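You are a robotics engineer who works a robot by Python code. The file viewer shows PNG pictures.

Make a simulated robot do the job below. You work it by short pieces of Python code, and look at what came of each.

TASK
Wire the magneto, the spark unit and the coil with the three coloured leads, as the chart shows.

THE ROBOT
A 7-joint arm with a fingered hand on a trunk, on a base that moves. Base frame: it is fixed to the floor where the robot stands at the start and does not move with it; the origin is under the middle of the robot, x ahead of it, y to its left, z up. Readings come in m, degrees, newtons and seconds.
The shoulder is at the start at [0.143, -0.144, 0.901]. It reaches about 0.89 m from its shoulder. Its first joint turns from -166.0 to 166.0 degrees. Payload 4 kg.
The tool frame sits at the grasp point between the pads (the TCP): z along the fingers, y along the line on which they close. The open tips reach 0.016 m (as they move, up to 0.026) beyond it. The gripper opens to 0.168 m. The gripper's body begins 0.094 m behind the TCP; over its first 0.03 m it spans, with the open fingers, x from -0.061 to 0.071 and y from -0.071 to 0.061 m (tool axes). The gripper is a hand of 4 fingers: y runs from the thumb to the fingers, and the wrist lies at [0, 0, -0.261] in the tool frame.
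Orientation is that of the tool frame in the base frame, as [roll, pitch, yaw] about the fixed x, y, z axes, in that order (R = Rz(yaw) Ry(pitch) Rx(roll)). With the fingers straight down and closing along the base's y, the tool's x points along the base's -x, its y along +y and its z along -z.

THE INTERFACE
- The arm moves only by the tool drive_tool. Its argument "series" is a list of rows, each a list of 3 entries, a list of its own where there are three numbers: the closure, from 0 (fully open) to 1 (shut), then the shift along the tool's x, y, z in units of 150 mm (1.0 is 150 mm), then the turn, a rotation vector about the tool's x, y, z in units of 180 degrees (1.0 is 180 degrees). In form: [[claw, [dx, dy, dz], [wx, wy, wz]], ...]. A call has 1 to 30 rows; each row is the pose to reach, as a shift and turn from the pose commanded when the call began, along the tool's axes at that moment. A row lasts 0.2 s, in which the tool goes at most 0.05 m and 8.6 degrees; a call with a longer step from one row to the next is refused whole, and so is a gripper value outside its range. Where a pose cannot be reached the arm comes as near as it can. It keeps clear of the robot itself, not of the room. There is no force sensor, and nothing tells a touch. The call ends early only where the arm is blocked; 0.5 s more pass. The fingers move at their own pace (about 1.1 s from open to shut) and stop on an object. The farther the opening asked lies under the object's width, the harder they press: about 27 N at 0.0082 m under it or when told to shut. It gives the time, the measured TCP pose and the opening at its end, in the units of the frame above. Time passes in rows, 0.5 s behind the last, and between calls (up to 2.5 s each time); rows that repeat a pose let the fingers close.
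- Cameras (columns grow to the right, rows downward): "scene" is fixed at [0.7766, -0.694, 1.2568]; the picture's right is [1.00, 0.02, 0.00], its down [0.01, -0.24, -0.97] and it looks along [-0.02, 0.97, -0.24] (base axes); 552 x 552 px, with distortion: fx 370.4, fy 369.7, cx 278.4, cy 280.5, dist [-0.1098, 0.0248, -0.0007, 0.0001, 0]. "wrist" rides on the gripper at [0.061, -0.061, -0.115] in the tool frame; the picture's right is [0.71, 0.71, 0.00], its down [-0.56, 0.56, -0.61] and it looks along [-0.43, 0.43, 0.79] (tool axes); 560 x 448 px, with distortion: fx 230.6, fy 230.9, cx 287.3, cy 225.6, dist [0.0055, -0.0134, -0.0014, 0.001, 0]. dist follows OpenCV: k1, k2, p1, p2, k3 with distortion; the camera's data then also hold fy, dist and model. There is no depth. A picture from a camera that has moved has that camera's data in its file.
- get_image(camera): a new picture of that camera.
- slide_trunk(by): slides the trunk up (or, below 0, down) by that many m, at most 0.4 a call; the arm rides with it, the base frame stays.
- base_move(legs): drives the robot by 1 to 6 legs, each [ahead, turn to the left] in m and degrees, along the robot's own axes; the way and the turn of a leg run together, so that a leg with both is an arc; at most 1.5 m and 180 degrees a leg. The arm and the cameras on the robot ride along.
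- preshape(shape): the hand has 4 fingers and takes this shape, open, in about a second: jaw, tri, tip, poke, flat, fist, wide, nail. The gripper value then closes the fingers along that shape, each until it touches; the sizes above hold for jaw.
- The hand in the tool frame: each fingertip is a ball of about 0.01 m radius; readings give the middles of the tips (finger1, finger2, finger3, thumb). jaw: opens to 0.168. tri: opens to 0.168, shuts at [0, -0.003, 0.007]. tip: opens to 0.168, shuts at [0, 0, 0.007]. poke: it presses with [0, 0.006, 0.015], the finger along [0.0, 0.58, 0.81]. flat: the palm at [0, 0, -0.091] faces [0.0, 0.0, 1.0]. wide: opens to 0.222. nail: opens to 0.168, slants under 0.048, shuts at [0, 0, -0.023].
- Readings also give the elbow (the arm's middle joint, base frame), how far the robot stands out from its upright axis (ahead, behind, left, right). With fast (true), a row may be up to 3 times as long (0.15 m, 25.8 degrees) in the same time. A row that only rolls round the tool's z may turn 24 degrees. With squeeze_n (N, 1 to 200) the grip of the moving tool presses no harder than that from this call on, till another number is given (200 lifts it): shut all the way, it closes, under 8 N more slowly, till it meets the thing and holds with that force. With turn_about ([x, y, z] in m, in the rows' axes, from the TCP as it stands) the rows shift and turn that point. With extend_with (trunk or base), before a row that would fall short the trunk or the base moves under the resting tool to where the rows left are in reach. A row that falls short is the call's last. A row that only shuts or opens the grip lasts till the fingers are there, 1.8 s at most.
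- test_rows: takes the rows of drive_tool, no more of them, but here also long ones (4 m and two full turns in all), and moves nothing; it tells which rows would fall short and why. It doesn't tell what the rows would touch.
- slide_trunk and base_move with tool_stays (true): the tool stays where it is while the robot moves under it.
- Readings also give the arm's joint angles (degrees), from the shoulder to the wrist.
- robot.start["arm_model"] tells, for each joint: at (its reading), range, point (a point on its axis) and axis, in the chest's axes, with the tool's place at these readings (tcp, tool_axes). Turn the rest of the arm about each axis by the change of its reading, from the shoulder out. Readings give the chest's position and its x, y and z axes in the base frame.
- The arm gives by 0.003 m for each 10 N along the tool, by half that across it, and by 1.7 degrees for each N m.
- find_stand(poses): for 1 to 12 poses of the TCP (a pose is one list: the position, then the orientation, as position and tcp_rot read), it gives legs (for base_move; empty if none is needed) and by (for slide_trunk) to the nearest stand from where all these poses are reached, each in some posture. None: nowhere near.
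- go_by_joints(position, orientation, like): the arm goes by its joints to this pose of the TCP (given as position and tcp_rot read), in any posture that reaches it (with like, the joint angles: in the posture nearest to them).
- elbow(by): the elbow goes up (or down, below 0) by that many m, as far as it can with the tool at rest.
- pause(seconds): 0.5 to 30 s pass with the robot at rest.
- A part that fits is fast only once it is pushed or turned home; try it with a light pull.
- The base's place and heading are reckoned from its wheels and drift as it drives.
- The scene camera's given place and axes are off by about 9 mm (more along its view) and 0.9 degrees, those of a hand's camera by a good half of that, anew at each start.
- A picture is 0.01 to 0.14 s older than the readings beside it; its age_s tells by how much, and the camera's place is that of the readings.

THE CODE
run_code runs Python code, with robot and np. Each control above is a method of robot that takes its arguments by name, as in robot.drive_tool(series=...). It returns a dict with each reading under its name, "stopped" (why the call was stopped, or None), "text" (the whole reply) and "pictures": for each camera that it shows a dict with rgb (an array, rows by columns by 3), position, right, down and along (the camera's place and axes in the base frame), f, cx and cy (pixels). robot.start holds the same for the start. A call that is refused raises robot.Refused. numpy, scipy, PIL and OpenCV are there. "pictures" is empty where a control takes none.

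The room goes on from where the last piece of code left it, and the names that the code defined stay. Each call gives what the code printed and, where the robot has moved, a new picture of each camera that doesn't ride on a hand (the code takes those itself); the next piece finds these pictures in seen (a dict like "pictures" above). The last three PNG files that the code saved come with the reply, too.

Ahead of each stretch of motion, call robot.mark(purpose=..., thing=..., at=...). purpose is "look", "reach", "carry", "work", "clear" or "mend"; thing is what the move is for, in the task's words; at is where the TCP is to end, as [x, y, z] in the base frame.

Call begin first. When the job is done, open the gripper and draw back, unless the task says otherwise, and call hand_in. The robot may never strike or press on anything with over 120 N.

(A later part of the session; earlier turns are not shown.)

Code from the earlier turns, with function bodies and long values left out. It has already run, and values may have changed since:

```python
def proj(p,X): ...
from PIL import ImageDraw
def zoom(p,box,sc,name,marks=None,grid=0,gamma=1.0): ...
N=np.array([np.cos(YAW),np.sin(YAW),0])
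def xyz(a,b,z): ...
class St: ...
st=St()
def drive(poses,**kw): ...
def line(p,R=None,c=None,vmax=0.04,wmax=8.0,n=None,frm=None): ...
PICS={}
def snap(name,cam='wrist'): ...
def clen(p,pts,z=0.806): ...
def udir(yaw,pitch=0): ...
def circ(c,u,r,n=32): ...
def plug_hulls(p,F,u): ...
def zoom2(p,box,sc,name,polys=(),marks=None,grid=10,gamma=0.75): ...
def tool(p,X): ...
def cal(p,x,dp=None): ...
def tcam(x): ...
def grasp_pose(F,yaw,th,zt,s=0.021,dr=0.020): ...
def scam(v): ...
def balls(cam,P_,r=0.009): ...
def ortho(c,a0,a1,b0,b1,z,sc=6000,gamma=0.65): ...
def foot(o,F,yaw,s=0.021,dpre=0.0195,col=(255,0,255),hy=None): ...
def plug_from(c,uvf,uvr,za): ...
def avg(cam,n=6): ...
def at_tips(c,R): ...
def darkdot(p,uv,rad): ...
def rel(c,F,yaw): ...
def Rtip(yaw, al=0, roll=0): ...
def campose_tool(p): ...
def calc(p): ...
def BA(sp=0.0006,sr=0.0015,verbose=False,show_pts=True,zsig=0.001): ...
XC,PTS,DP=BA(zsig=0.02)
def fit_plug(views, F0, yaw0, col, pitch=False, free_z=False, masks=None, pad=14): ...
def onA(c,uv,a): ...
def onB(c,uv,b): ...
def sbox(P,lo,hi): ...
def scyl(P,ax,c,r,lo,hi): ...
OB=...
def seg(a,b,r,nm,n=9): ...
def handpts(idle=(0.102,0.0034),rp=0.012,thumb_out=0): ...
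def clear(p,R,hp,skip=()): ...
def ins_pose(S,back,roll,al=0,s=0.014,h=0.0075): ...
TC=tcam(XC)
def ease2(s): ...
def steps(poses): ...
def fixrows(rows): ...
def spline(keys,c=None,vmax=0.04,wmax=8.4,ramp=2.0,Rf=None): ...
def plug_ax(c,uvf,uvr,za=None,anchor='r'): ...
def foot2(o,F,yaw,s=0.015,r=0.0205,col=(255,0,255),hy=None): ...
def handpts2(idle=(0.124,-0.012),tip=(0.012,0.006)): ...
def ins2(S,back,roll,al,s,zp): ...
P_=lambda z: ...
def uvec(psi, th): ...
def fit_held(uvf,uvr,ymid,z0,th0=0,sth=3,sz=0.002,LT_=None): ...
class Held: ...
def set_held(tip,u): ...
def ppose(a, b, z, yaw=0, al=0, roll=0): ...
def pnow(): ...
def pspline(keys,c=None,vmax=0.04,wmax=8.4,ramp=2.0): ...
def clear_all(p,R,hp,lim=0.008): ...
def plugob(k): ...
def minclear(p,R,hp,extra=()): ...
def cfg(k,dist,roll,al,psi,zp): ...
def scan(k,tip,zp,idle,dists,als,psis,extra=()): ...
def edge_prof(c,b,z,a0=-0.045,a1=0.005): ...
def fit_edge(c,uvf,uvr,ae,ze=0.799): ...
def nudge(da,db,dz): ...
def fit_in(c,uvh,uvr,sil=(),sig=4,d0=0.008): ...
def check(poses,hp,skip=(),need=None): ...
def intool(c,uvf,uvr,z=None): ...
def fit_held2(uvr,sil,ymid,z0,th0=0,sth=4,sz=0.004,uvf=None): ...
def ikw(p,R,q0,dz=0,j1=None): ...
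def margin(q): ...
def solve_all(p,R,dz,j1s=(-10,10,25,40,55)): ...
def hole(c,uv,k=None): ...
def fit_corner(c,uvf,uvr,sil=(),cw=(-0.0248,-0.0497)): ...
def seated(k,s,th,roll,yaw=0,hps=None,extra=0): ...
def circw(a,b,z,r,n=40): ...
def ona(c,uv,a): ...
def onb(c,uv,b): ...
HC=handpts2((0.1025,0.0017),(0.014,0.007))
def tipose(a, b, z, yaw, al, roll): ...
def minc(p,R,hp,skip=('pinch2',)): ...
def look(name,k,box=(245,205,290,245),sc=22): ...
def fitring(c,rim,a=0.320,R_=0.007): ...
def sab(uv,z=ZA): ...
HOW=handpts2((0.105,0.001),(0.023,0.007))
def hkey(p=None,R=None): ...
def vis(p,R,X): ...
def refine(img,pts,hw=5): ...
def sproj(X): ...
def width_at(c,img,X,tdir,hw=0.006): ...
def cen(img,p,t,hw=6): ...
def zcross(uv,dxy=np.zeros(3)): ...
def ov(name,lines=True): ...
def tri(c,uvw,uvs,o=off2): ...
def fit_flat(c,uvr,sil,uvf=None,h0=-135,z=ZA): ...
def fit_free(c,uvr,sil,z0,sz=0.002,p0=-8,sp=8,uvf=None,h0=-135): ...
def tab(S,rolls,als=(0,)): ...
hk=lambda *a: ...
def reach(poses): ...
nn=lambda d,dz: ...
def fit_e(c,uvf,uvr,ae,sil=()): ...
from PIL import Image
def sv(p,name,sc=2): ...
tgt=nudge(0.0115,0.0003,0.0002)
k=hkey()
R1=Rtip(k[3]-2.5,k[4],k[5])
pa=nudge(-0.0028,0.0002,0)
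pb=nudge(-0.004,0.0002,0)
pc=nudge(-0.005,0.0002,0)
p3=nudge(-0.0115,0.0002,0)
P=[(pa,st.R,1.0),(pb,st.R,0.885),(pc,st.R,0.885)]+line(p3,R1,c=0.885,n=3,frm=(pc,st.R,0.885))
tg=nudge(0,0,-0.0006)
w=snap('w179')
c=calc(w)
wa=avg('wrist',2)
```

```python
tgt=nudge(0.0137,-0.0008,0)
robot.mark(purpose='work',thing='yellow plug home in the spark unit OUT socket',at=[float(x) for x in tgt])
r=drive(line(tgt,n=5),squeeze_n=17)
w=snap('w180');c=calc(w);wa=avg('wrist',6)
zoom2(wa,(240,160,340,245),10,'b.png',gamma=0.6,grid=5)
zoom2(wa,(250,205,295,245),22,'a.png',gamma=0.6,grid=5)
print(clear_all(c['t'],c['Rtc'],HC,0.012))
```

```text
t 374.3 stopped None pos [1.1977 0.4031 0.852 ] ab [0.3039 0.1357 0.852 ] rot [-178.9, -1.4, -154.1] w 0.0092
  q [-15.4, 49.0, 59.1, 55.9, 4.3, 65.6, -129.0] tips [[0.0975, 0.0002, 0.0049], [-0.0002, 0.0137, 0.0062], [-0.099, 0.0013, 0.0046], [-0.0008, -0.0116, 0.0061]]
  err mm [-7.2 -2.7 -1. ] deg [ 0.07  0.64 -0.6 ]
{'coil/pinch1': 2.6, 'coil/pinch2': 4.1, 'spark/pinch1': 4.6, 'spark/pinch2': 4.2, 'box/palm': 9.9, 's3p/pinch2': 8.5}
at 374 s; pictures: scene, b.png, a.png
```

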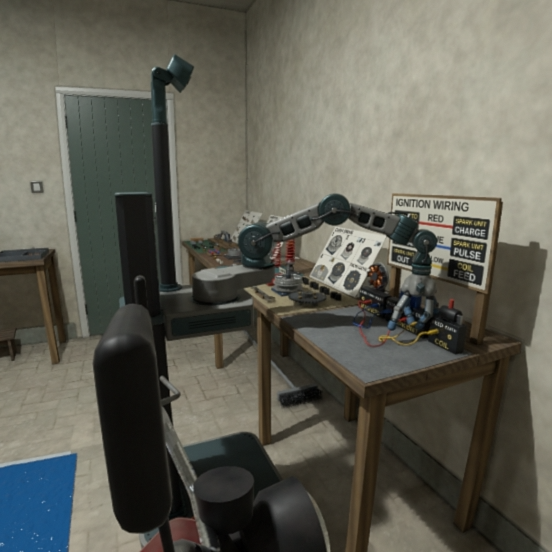

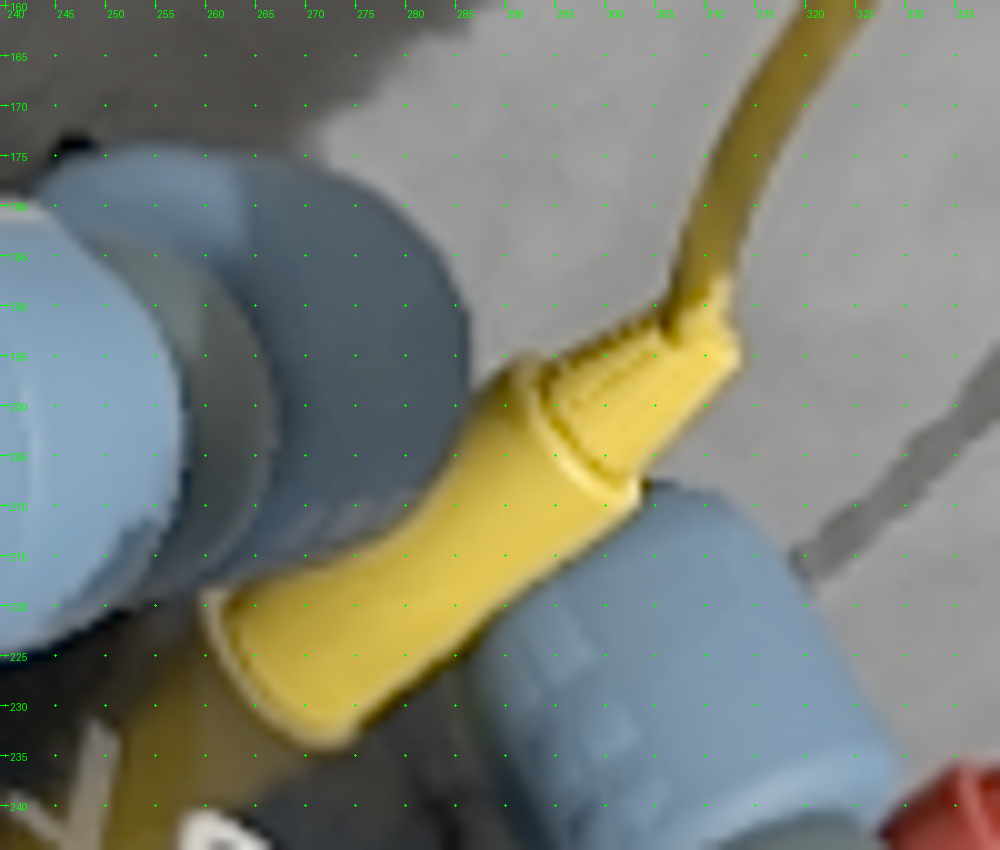

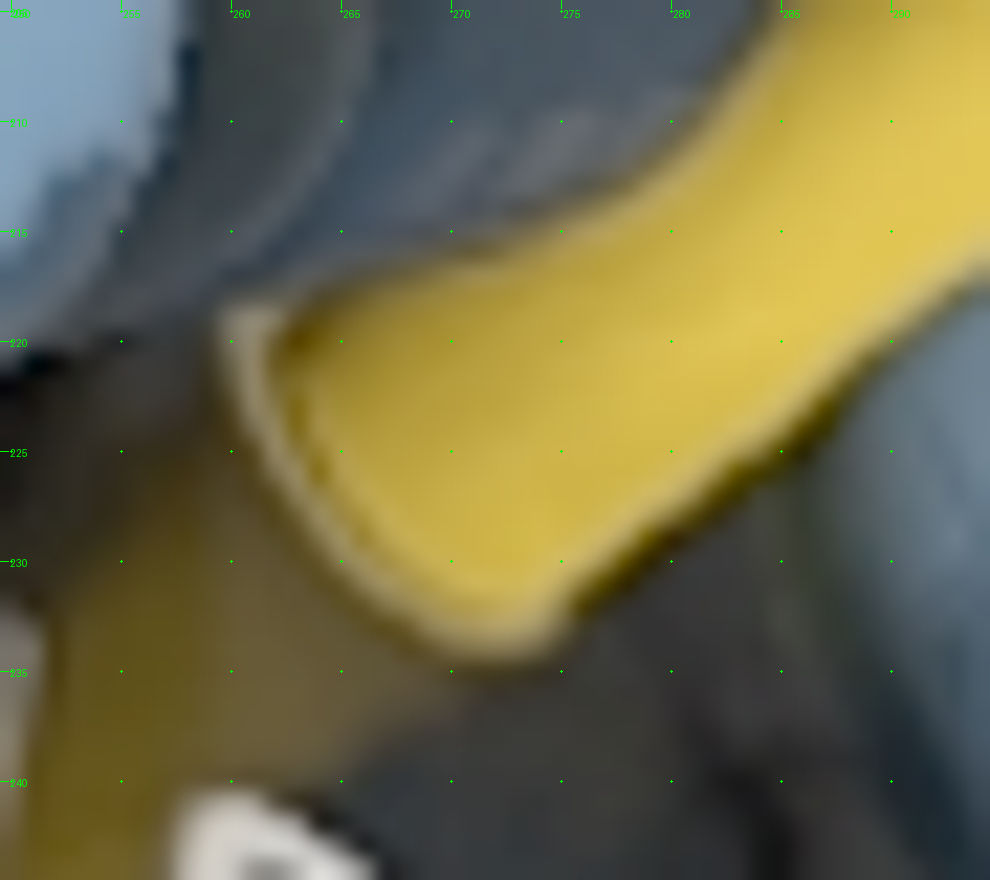

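```python
tgt=nudge(-0.0112,0,0)
robot.mark(purpose='work',thing='light pull on the yellow plug in the spark unit OUT socket',at=[float(x) for x in tgt])
r=drive(line(tgt,n=4),squeeze_n=17)
w=snap('w181');c=calc(w);wa=avg('wrist',6)
zoom2(wa,(250,205,295,245),22,'a.png',gamma=0.6,grid=5);sv(wa,'w.png')
```

```text
t 375.2 stopped None pos [1.1966 0.4032 0.8536] ab [0.3029 0.1362 0.8536] rot [-178.5, -0.8, -153.6] w 0.0089
  q [-17.0, 51.2, 57.7, 58.3, 3.6, 63.6, -129.4] tips [[0.0972, -0.0005, 0.005], [-0.0002, 0.0137, 0.0062], [-0.0985, 0.0006, 0.0054], [-0.0008, -0.0116, 0.0061]]
  err mm [1.9 2.  0.6] deg [-0.02 -0.08 -0.09]
at 375 s; pictures: scene, a.png, w.png
```

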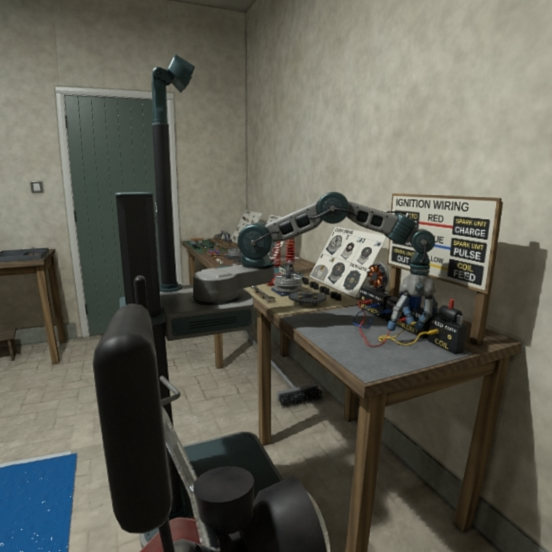

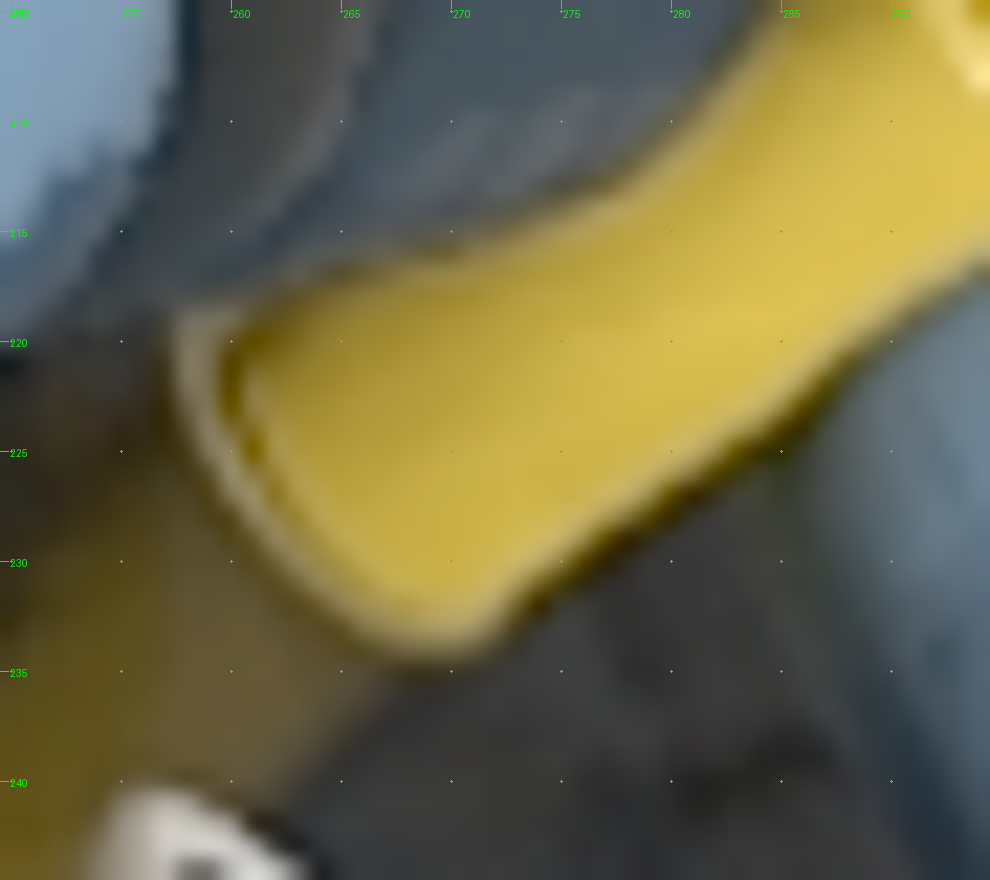

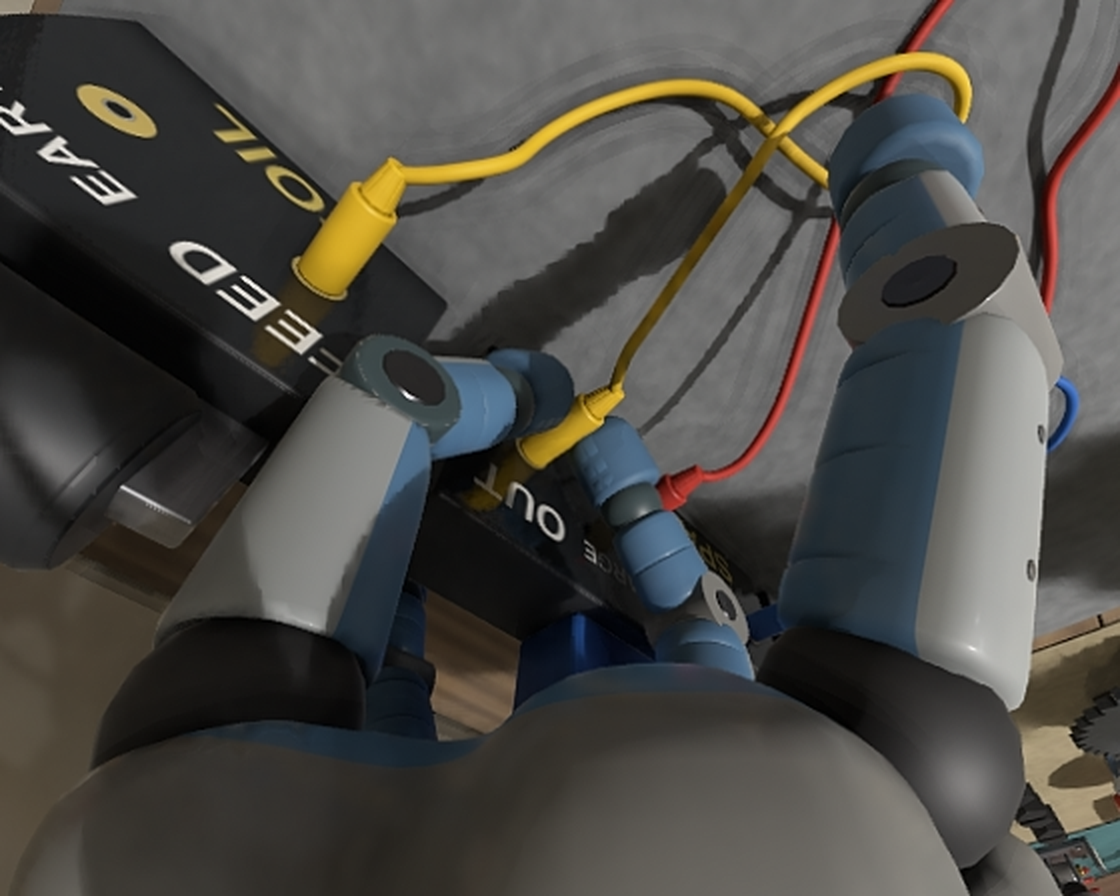

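```python
OB['s4p']=plugob('s4')
p0=nudge(0.0012,0,0)
Popen=[(p0,st.R,1.0),(p0,st.R,0.875),(p0,st.R,0.875)]
k1=hkey(p0,st.R);print(np.round(k1,4))
names=['c1','s4','s3','s1','m3','m2']
for e in [(0.12,0.18,0.96,-20),(0.12,0.2,0.95,-35),(0.10,0.16,0.95,-10),(0.13,0.2,0.97,-40),(0.13,0.17,0.94,0)]:
    print(e,np.round(vis(xyz(*e[:3]),Rtip(e[3],0,0),np.array([PTS[k] for k in names]))).astype(int).tolist())
print(np.round(proj(TC,np.array([[0,-0.094,0.007],[0,-0.075,-0.04],[0,0.094,0.007],[0,0.075,-0.04],[-0.124,0,-0.012],[0.124,0,-0.012]]))))
keys=[(0,*k1,0.875),(0.6,0.294,0.1352,0.873,1.5,0,-1,0.875),(1.2,0.276,0.135,0.90,1,0,-1,0.875),(1.9,0.232,0.136,0.922,0,0,0,0.8),(2.7,0.17,0.15,0.945,-8,0,0,0.4),(3.5,0.12,0.18,0.96,-20,0,0,0.0)]
P=spline(keys,vmax=0.03,wmax=8,ramp=2);print(len(P));steps(Popen+P)
check(P,HOW,skip=('s4p',))
for p in P: print(np.round(hkey(p[0],p[1]),3),round(p[2],2),clear_all(p[0],p[1],HOW,0.012))
print(reach(Popen+P))
```

```text
[ 0.3016  0.1351  0.853   2.1146 -0.859  -1.4453]
(0.12, 0.18, 0.96, -20) [[142, 246], [199, 262], [230, 271], [287, 288], [324, 298], [348, 305]]
(0.12, 0.2, 0.95, -35) [[165, 272], [219, 278], [251, 282], [311, 288], [354, 293], [383, 296]]
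(0.1, 0.16, 0.95, -10) [[125, 247], [182, 269], [213, 281], [266, 302], [300, 315], [321, 324]]
(0.13, 0.2, 0.97, -40) [[182, 264], [233, 267], [264, 269], [323, 272], [366, 275], [396, 276]]
(0.13, 0.17, 0.94, 0) [[90, 208], [156, 245], [190, 263], [245, 293], [278, 311], [299, 322]]
[[135.  89.]
 [117. 159.]
 [368. 280.]
 [372. 328.]
 [175. 316.]
 [541.  29.]]
10
max step 0.0296 5.2
clearance (np.float64(0.004), 's3p', 'pinch2', 0)
[ 0.3    0.135  0.86   1.858 -0.377 -1.195] 0.88 {'coil/pinch1': 10.7, 'coil/pinch2': 8.5, 'spark/pinch2': 8.9, 's3p/pinch2': 7.3, 's4p/pinch2': 7.1}
[ 0.29   0.135  0.88   1.359  0.    -1.   ] 0.88 {}
[ 0.272  0.135  0.903  0.908 -0.    -0.955] 0.87 {}
[ 0.245  0.136  0.916  0.39  -0.    -0.182] 0.83 {}
[ 0.218  0.137  0.928 -0.972 -0.     0.   ] 0.74 {}
[ 0.191  0.143  0.938 -4.48  -0.     0.   ] 0.56 {}
[ 0.165  0.152  0.947 -8.882 -0.     0.   ] 0.36 {}
[  0.141   0.164   0.954 -14.074  -0.      0.   ] 0.18 {}
[  0.125   0.176   0.959 -18.462  -0.      0.   ] 0.04 {}
[  0.12   0.18   0.96 -20.    -0.     0.  ] 0.0 {}
every row is in reach
at 375 s; pictures: scene
```

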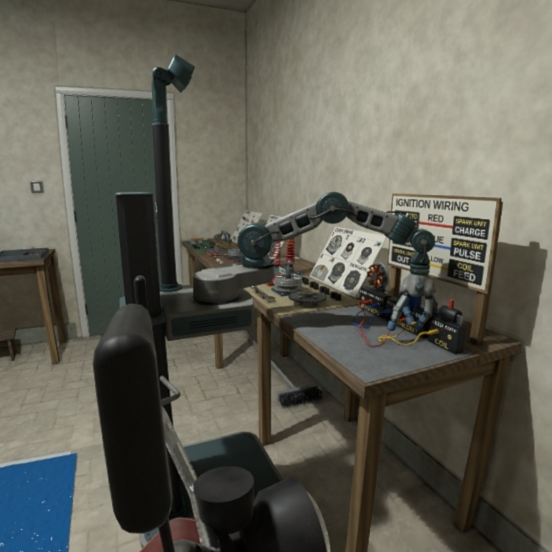

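```python
e=(0.125,0.185,1.0,-36)
print(np.round(vis(xyz(*e[:3]),Rtip(e[3],0,0),np.array([PTS[k] for k in names]))).astype(int).tolist())
keys=[(0,*k1,0.875),(0.6,0.294,0.1352,0.873,1.5,0,-1,0.875),(1.2,0.276,0.135,0.90,1,0,-1,0.875),(1.9,0.232,0.136,0.927,0,0,0,0.8),(2.7,0.175,0.15,0.963,-12,0,0,0.4),(3.6,*e,0,0,0.0)]
P=spline(keys,vmax=0.03,wmax=8,ramp=2);print(len(P));steps(Popen+P)
check(P[1:],HOW,skip=('s4p',),need=0.003);check(P[1:],HOW,skip=('s4p','s3p','coil','spark'),need=0.008)
assert 'every row' in reach(Popen+P)
robot.mark(purpose='clear',thing='yellow plug in the spark unit OUT socket',at=P[-1][0].tolist())
r=drive(Popen+P,squeeze_n=12)
w=snap('w182');c=calc(w);wa=avg('wrist',8);sv(wa,'w.png')
zoom(wa,(160,190,420,310),4.5,'a.png',gamma=0.55)
s=avg('scene',10);zoom(s,(335,260,475,370),8,'b.png',gamma=0.6)
```

```text
[[190, 248], [238, 253], [266, 256], [321, 262], [359, 267], [386, 270]]
12
max step 0.0278 6.9
clearance (np.float64(0.007), 's3p', 'pinch2', 0)
clearance (np.float64(0.013699999999999999), 'cyl', 'pinch1', 0)
t 379.3 stopped None pos [1.0112 0.373  1.0003] ab [0.1216 0.1853 1.0003] rot [-179.8, -0.3, 168.2] w 0.1615
  q [-36.6, 84.8, 19.7, 91.6, 0.7, 68.8, -102.7] tips [[0.1235, 0.0, -0.0132], [0.0001, 0.0874, 0.0066], [-0.1236, -0.0002, -0.0118], [-0.0003, -0.0901, 0.007]]
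  err mm [-3.2 -1.1  0.3] deg [-0.14  0.33 -0.2 ]
at 379 s; pictures: scene, w.png, a.png, b.png
```

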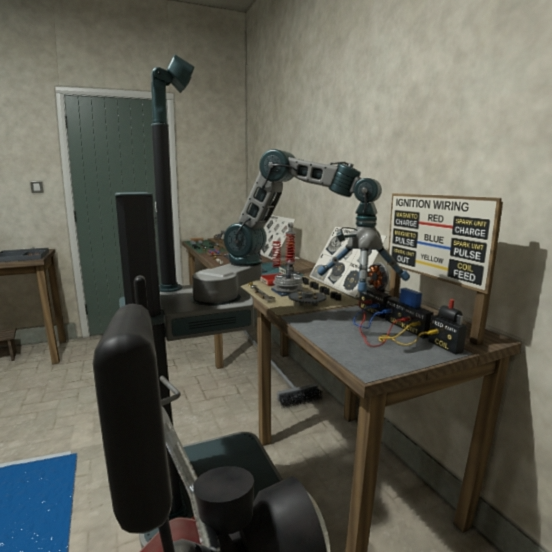

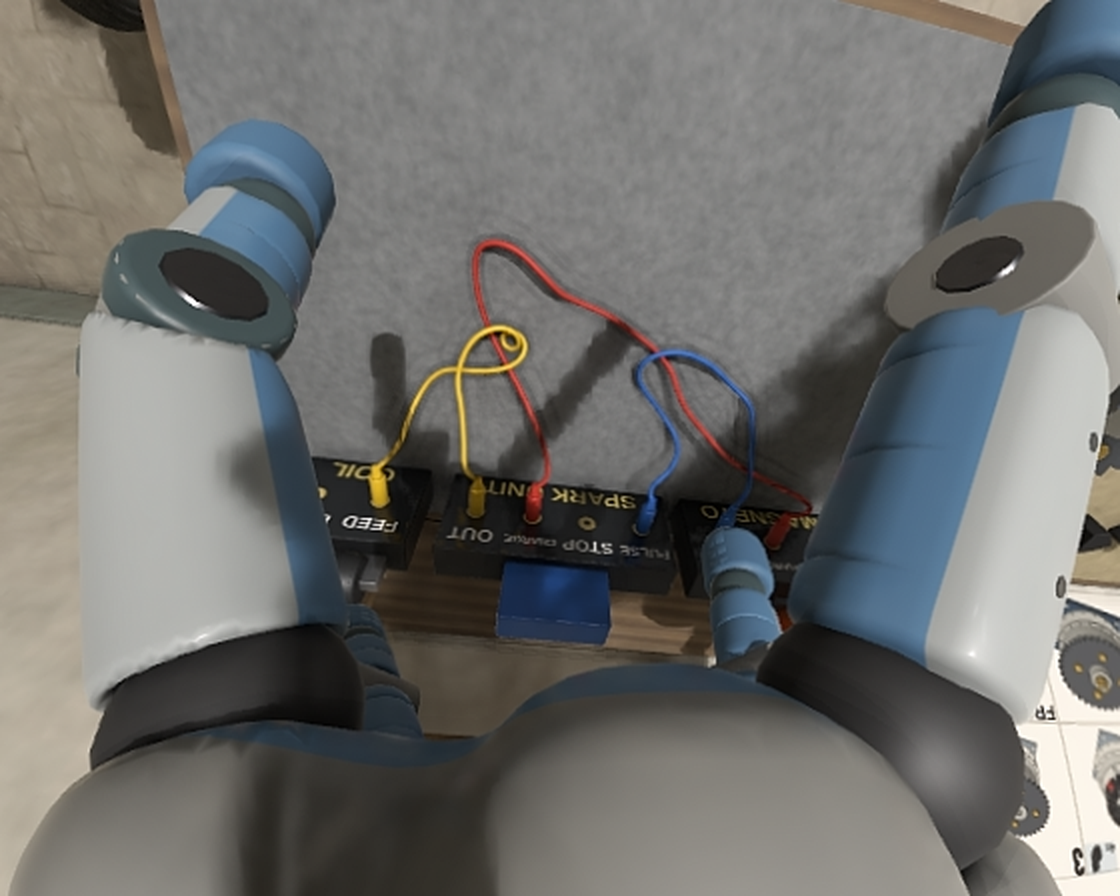

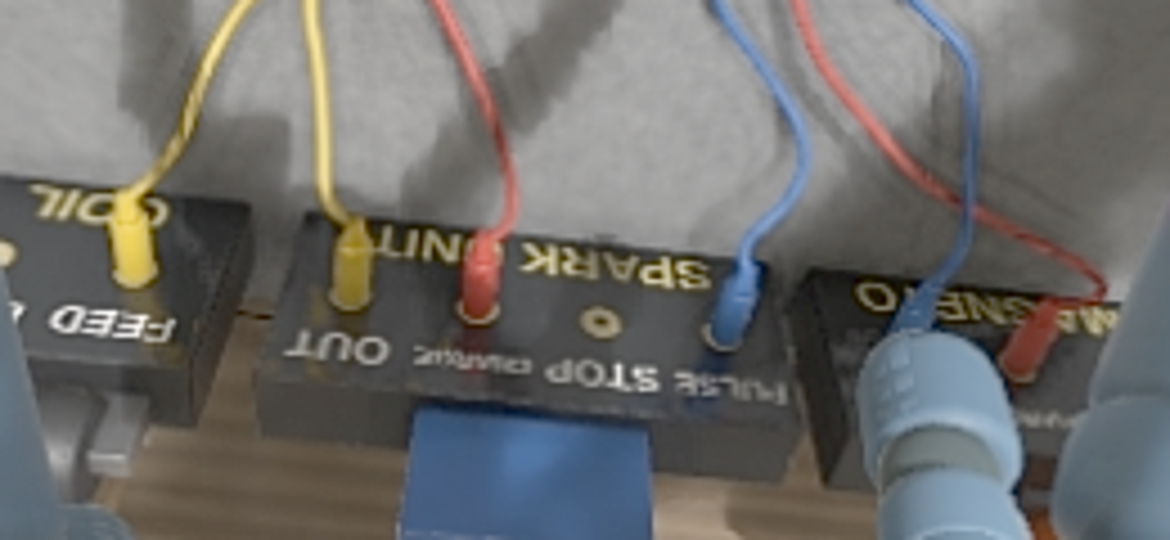

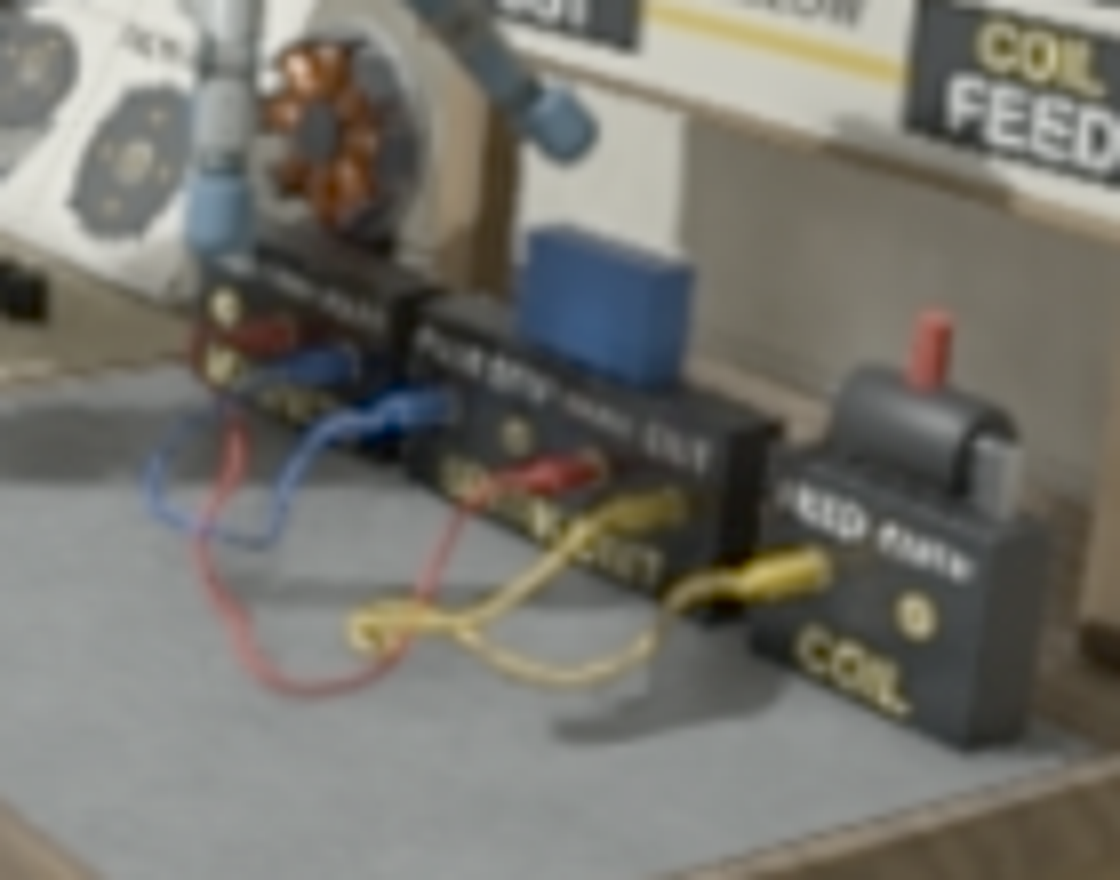

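```python
def tile(cam,rgb,k,half=20,sc=9):
    X=PTS[k];uv=proj(cam,X-N*0.014)[0];x0,y0=int(uv[0]-half),int(uv[1]-half)
    zoom2(dict(cam,rgb=rgb),(x0,y0,x0+2*half,y0+2*half),sc,'t.png',polys=plug_hulls(cam,X,N),grid=0,gamma=0.5)
    im=Image.open('t.png').copy();ImageDraw.Draw(im).text((5,5),k,fill=(0,255,0));return im
c162=calc(PICS['w162']);c153=calc(PICS['w153'])
T_=[tile(c,wa['rgb'],k) for k in ('c1','s4','s3','s1','m2')]+[tile(c162,PICS['w162']['rgb'],'m3'),tile(c153,PICS['w153']['rgb'],'m3'),tile(c153,PICS['w153']['rgb'],'m2'),tile(c162,PICS['w162']['rgb'],'s1')]
M=Image.new('RGB',(360*3,360*3))
for i,t in enumerate(T_): M.paste(t,(360*(i%3),360*(i//3)))
M.save('a.png')
s0=robot.start['pictures']['scene']['rgb']
M=Image.new('RGB',(1200,1300))
for i,a in enumerate((s0,s['rgb'])): M.paste(Image.fromarray(a).crop((170,180,552,387)).resize((1200,650),Image.BICUBIC),(0,650*i))
M.save('b.png')
```

```text
at 379 s; pictures: t.png, a.png, b.png
```

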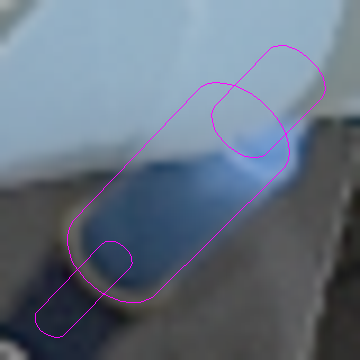

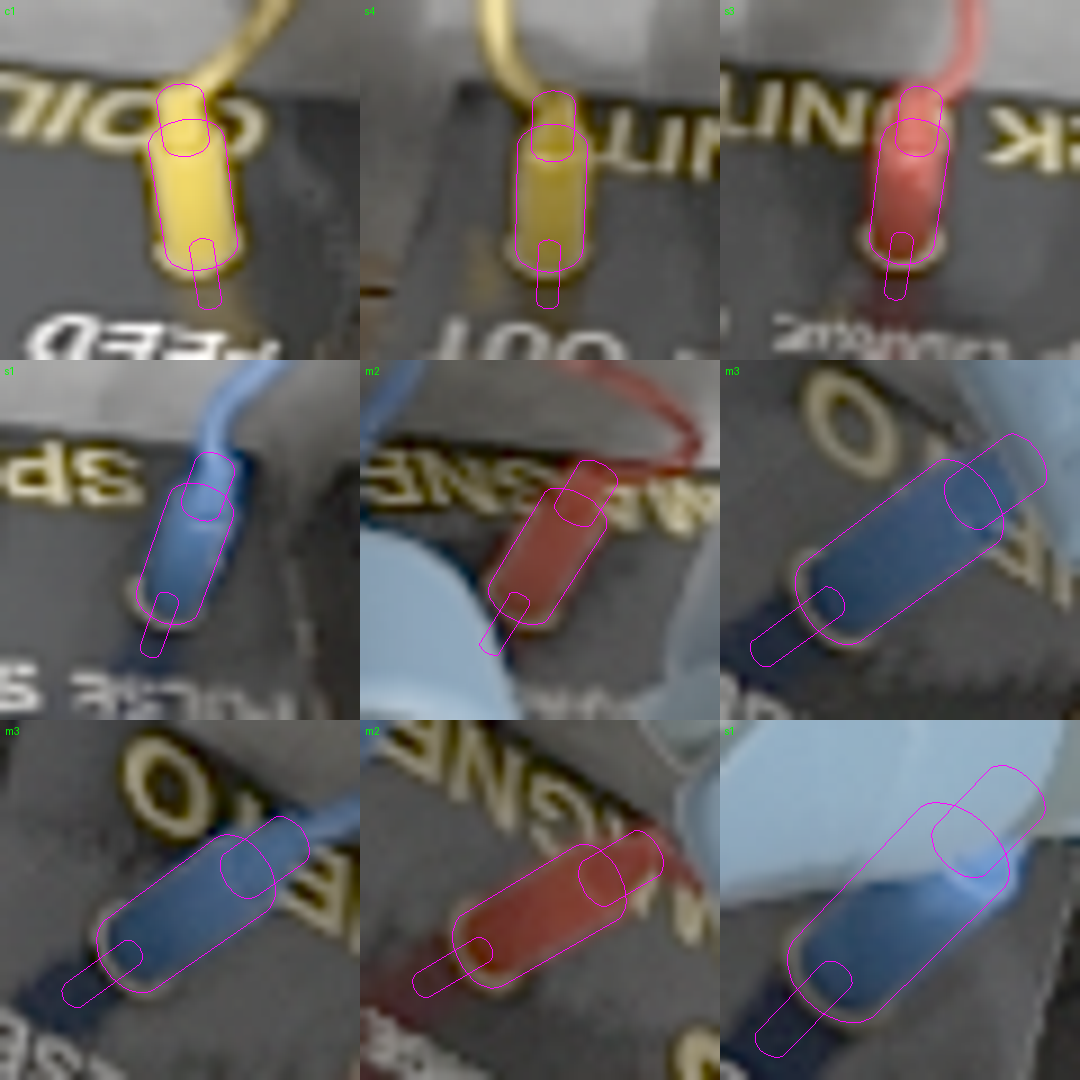

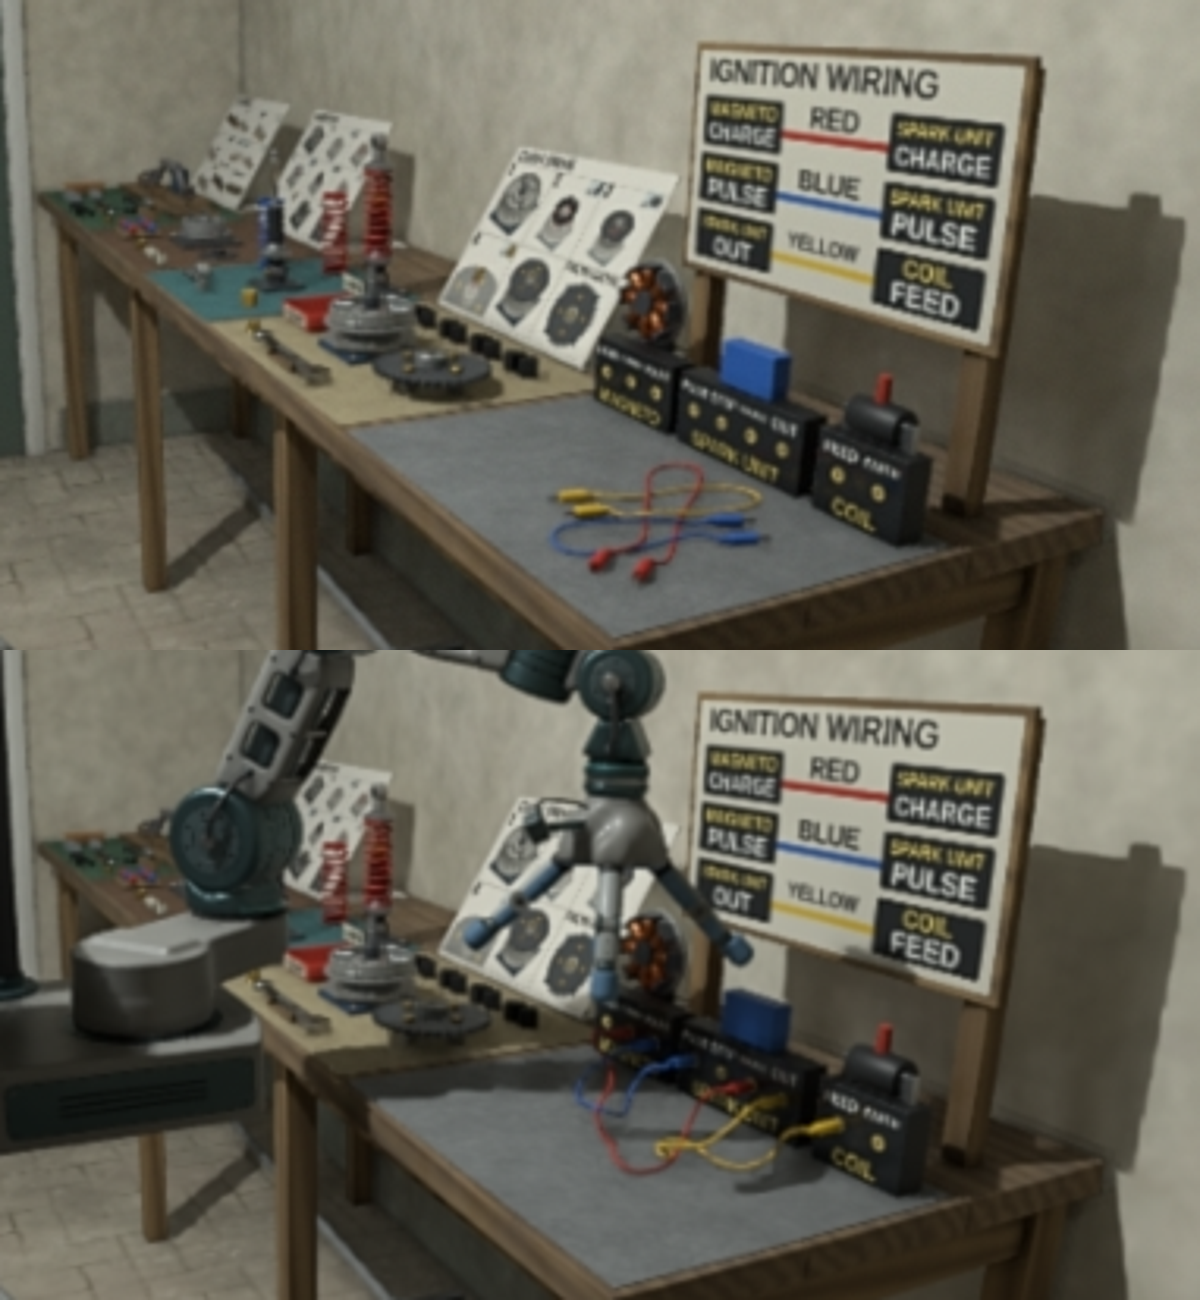

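Request:
hand_in()

```text
Handed in.
```

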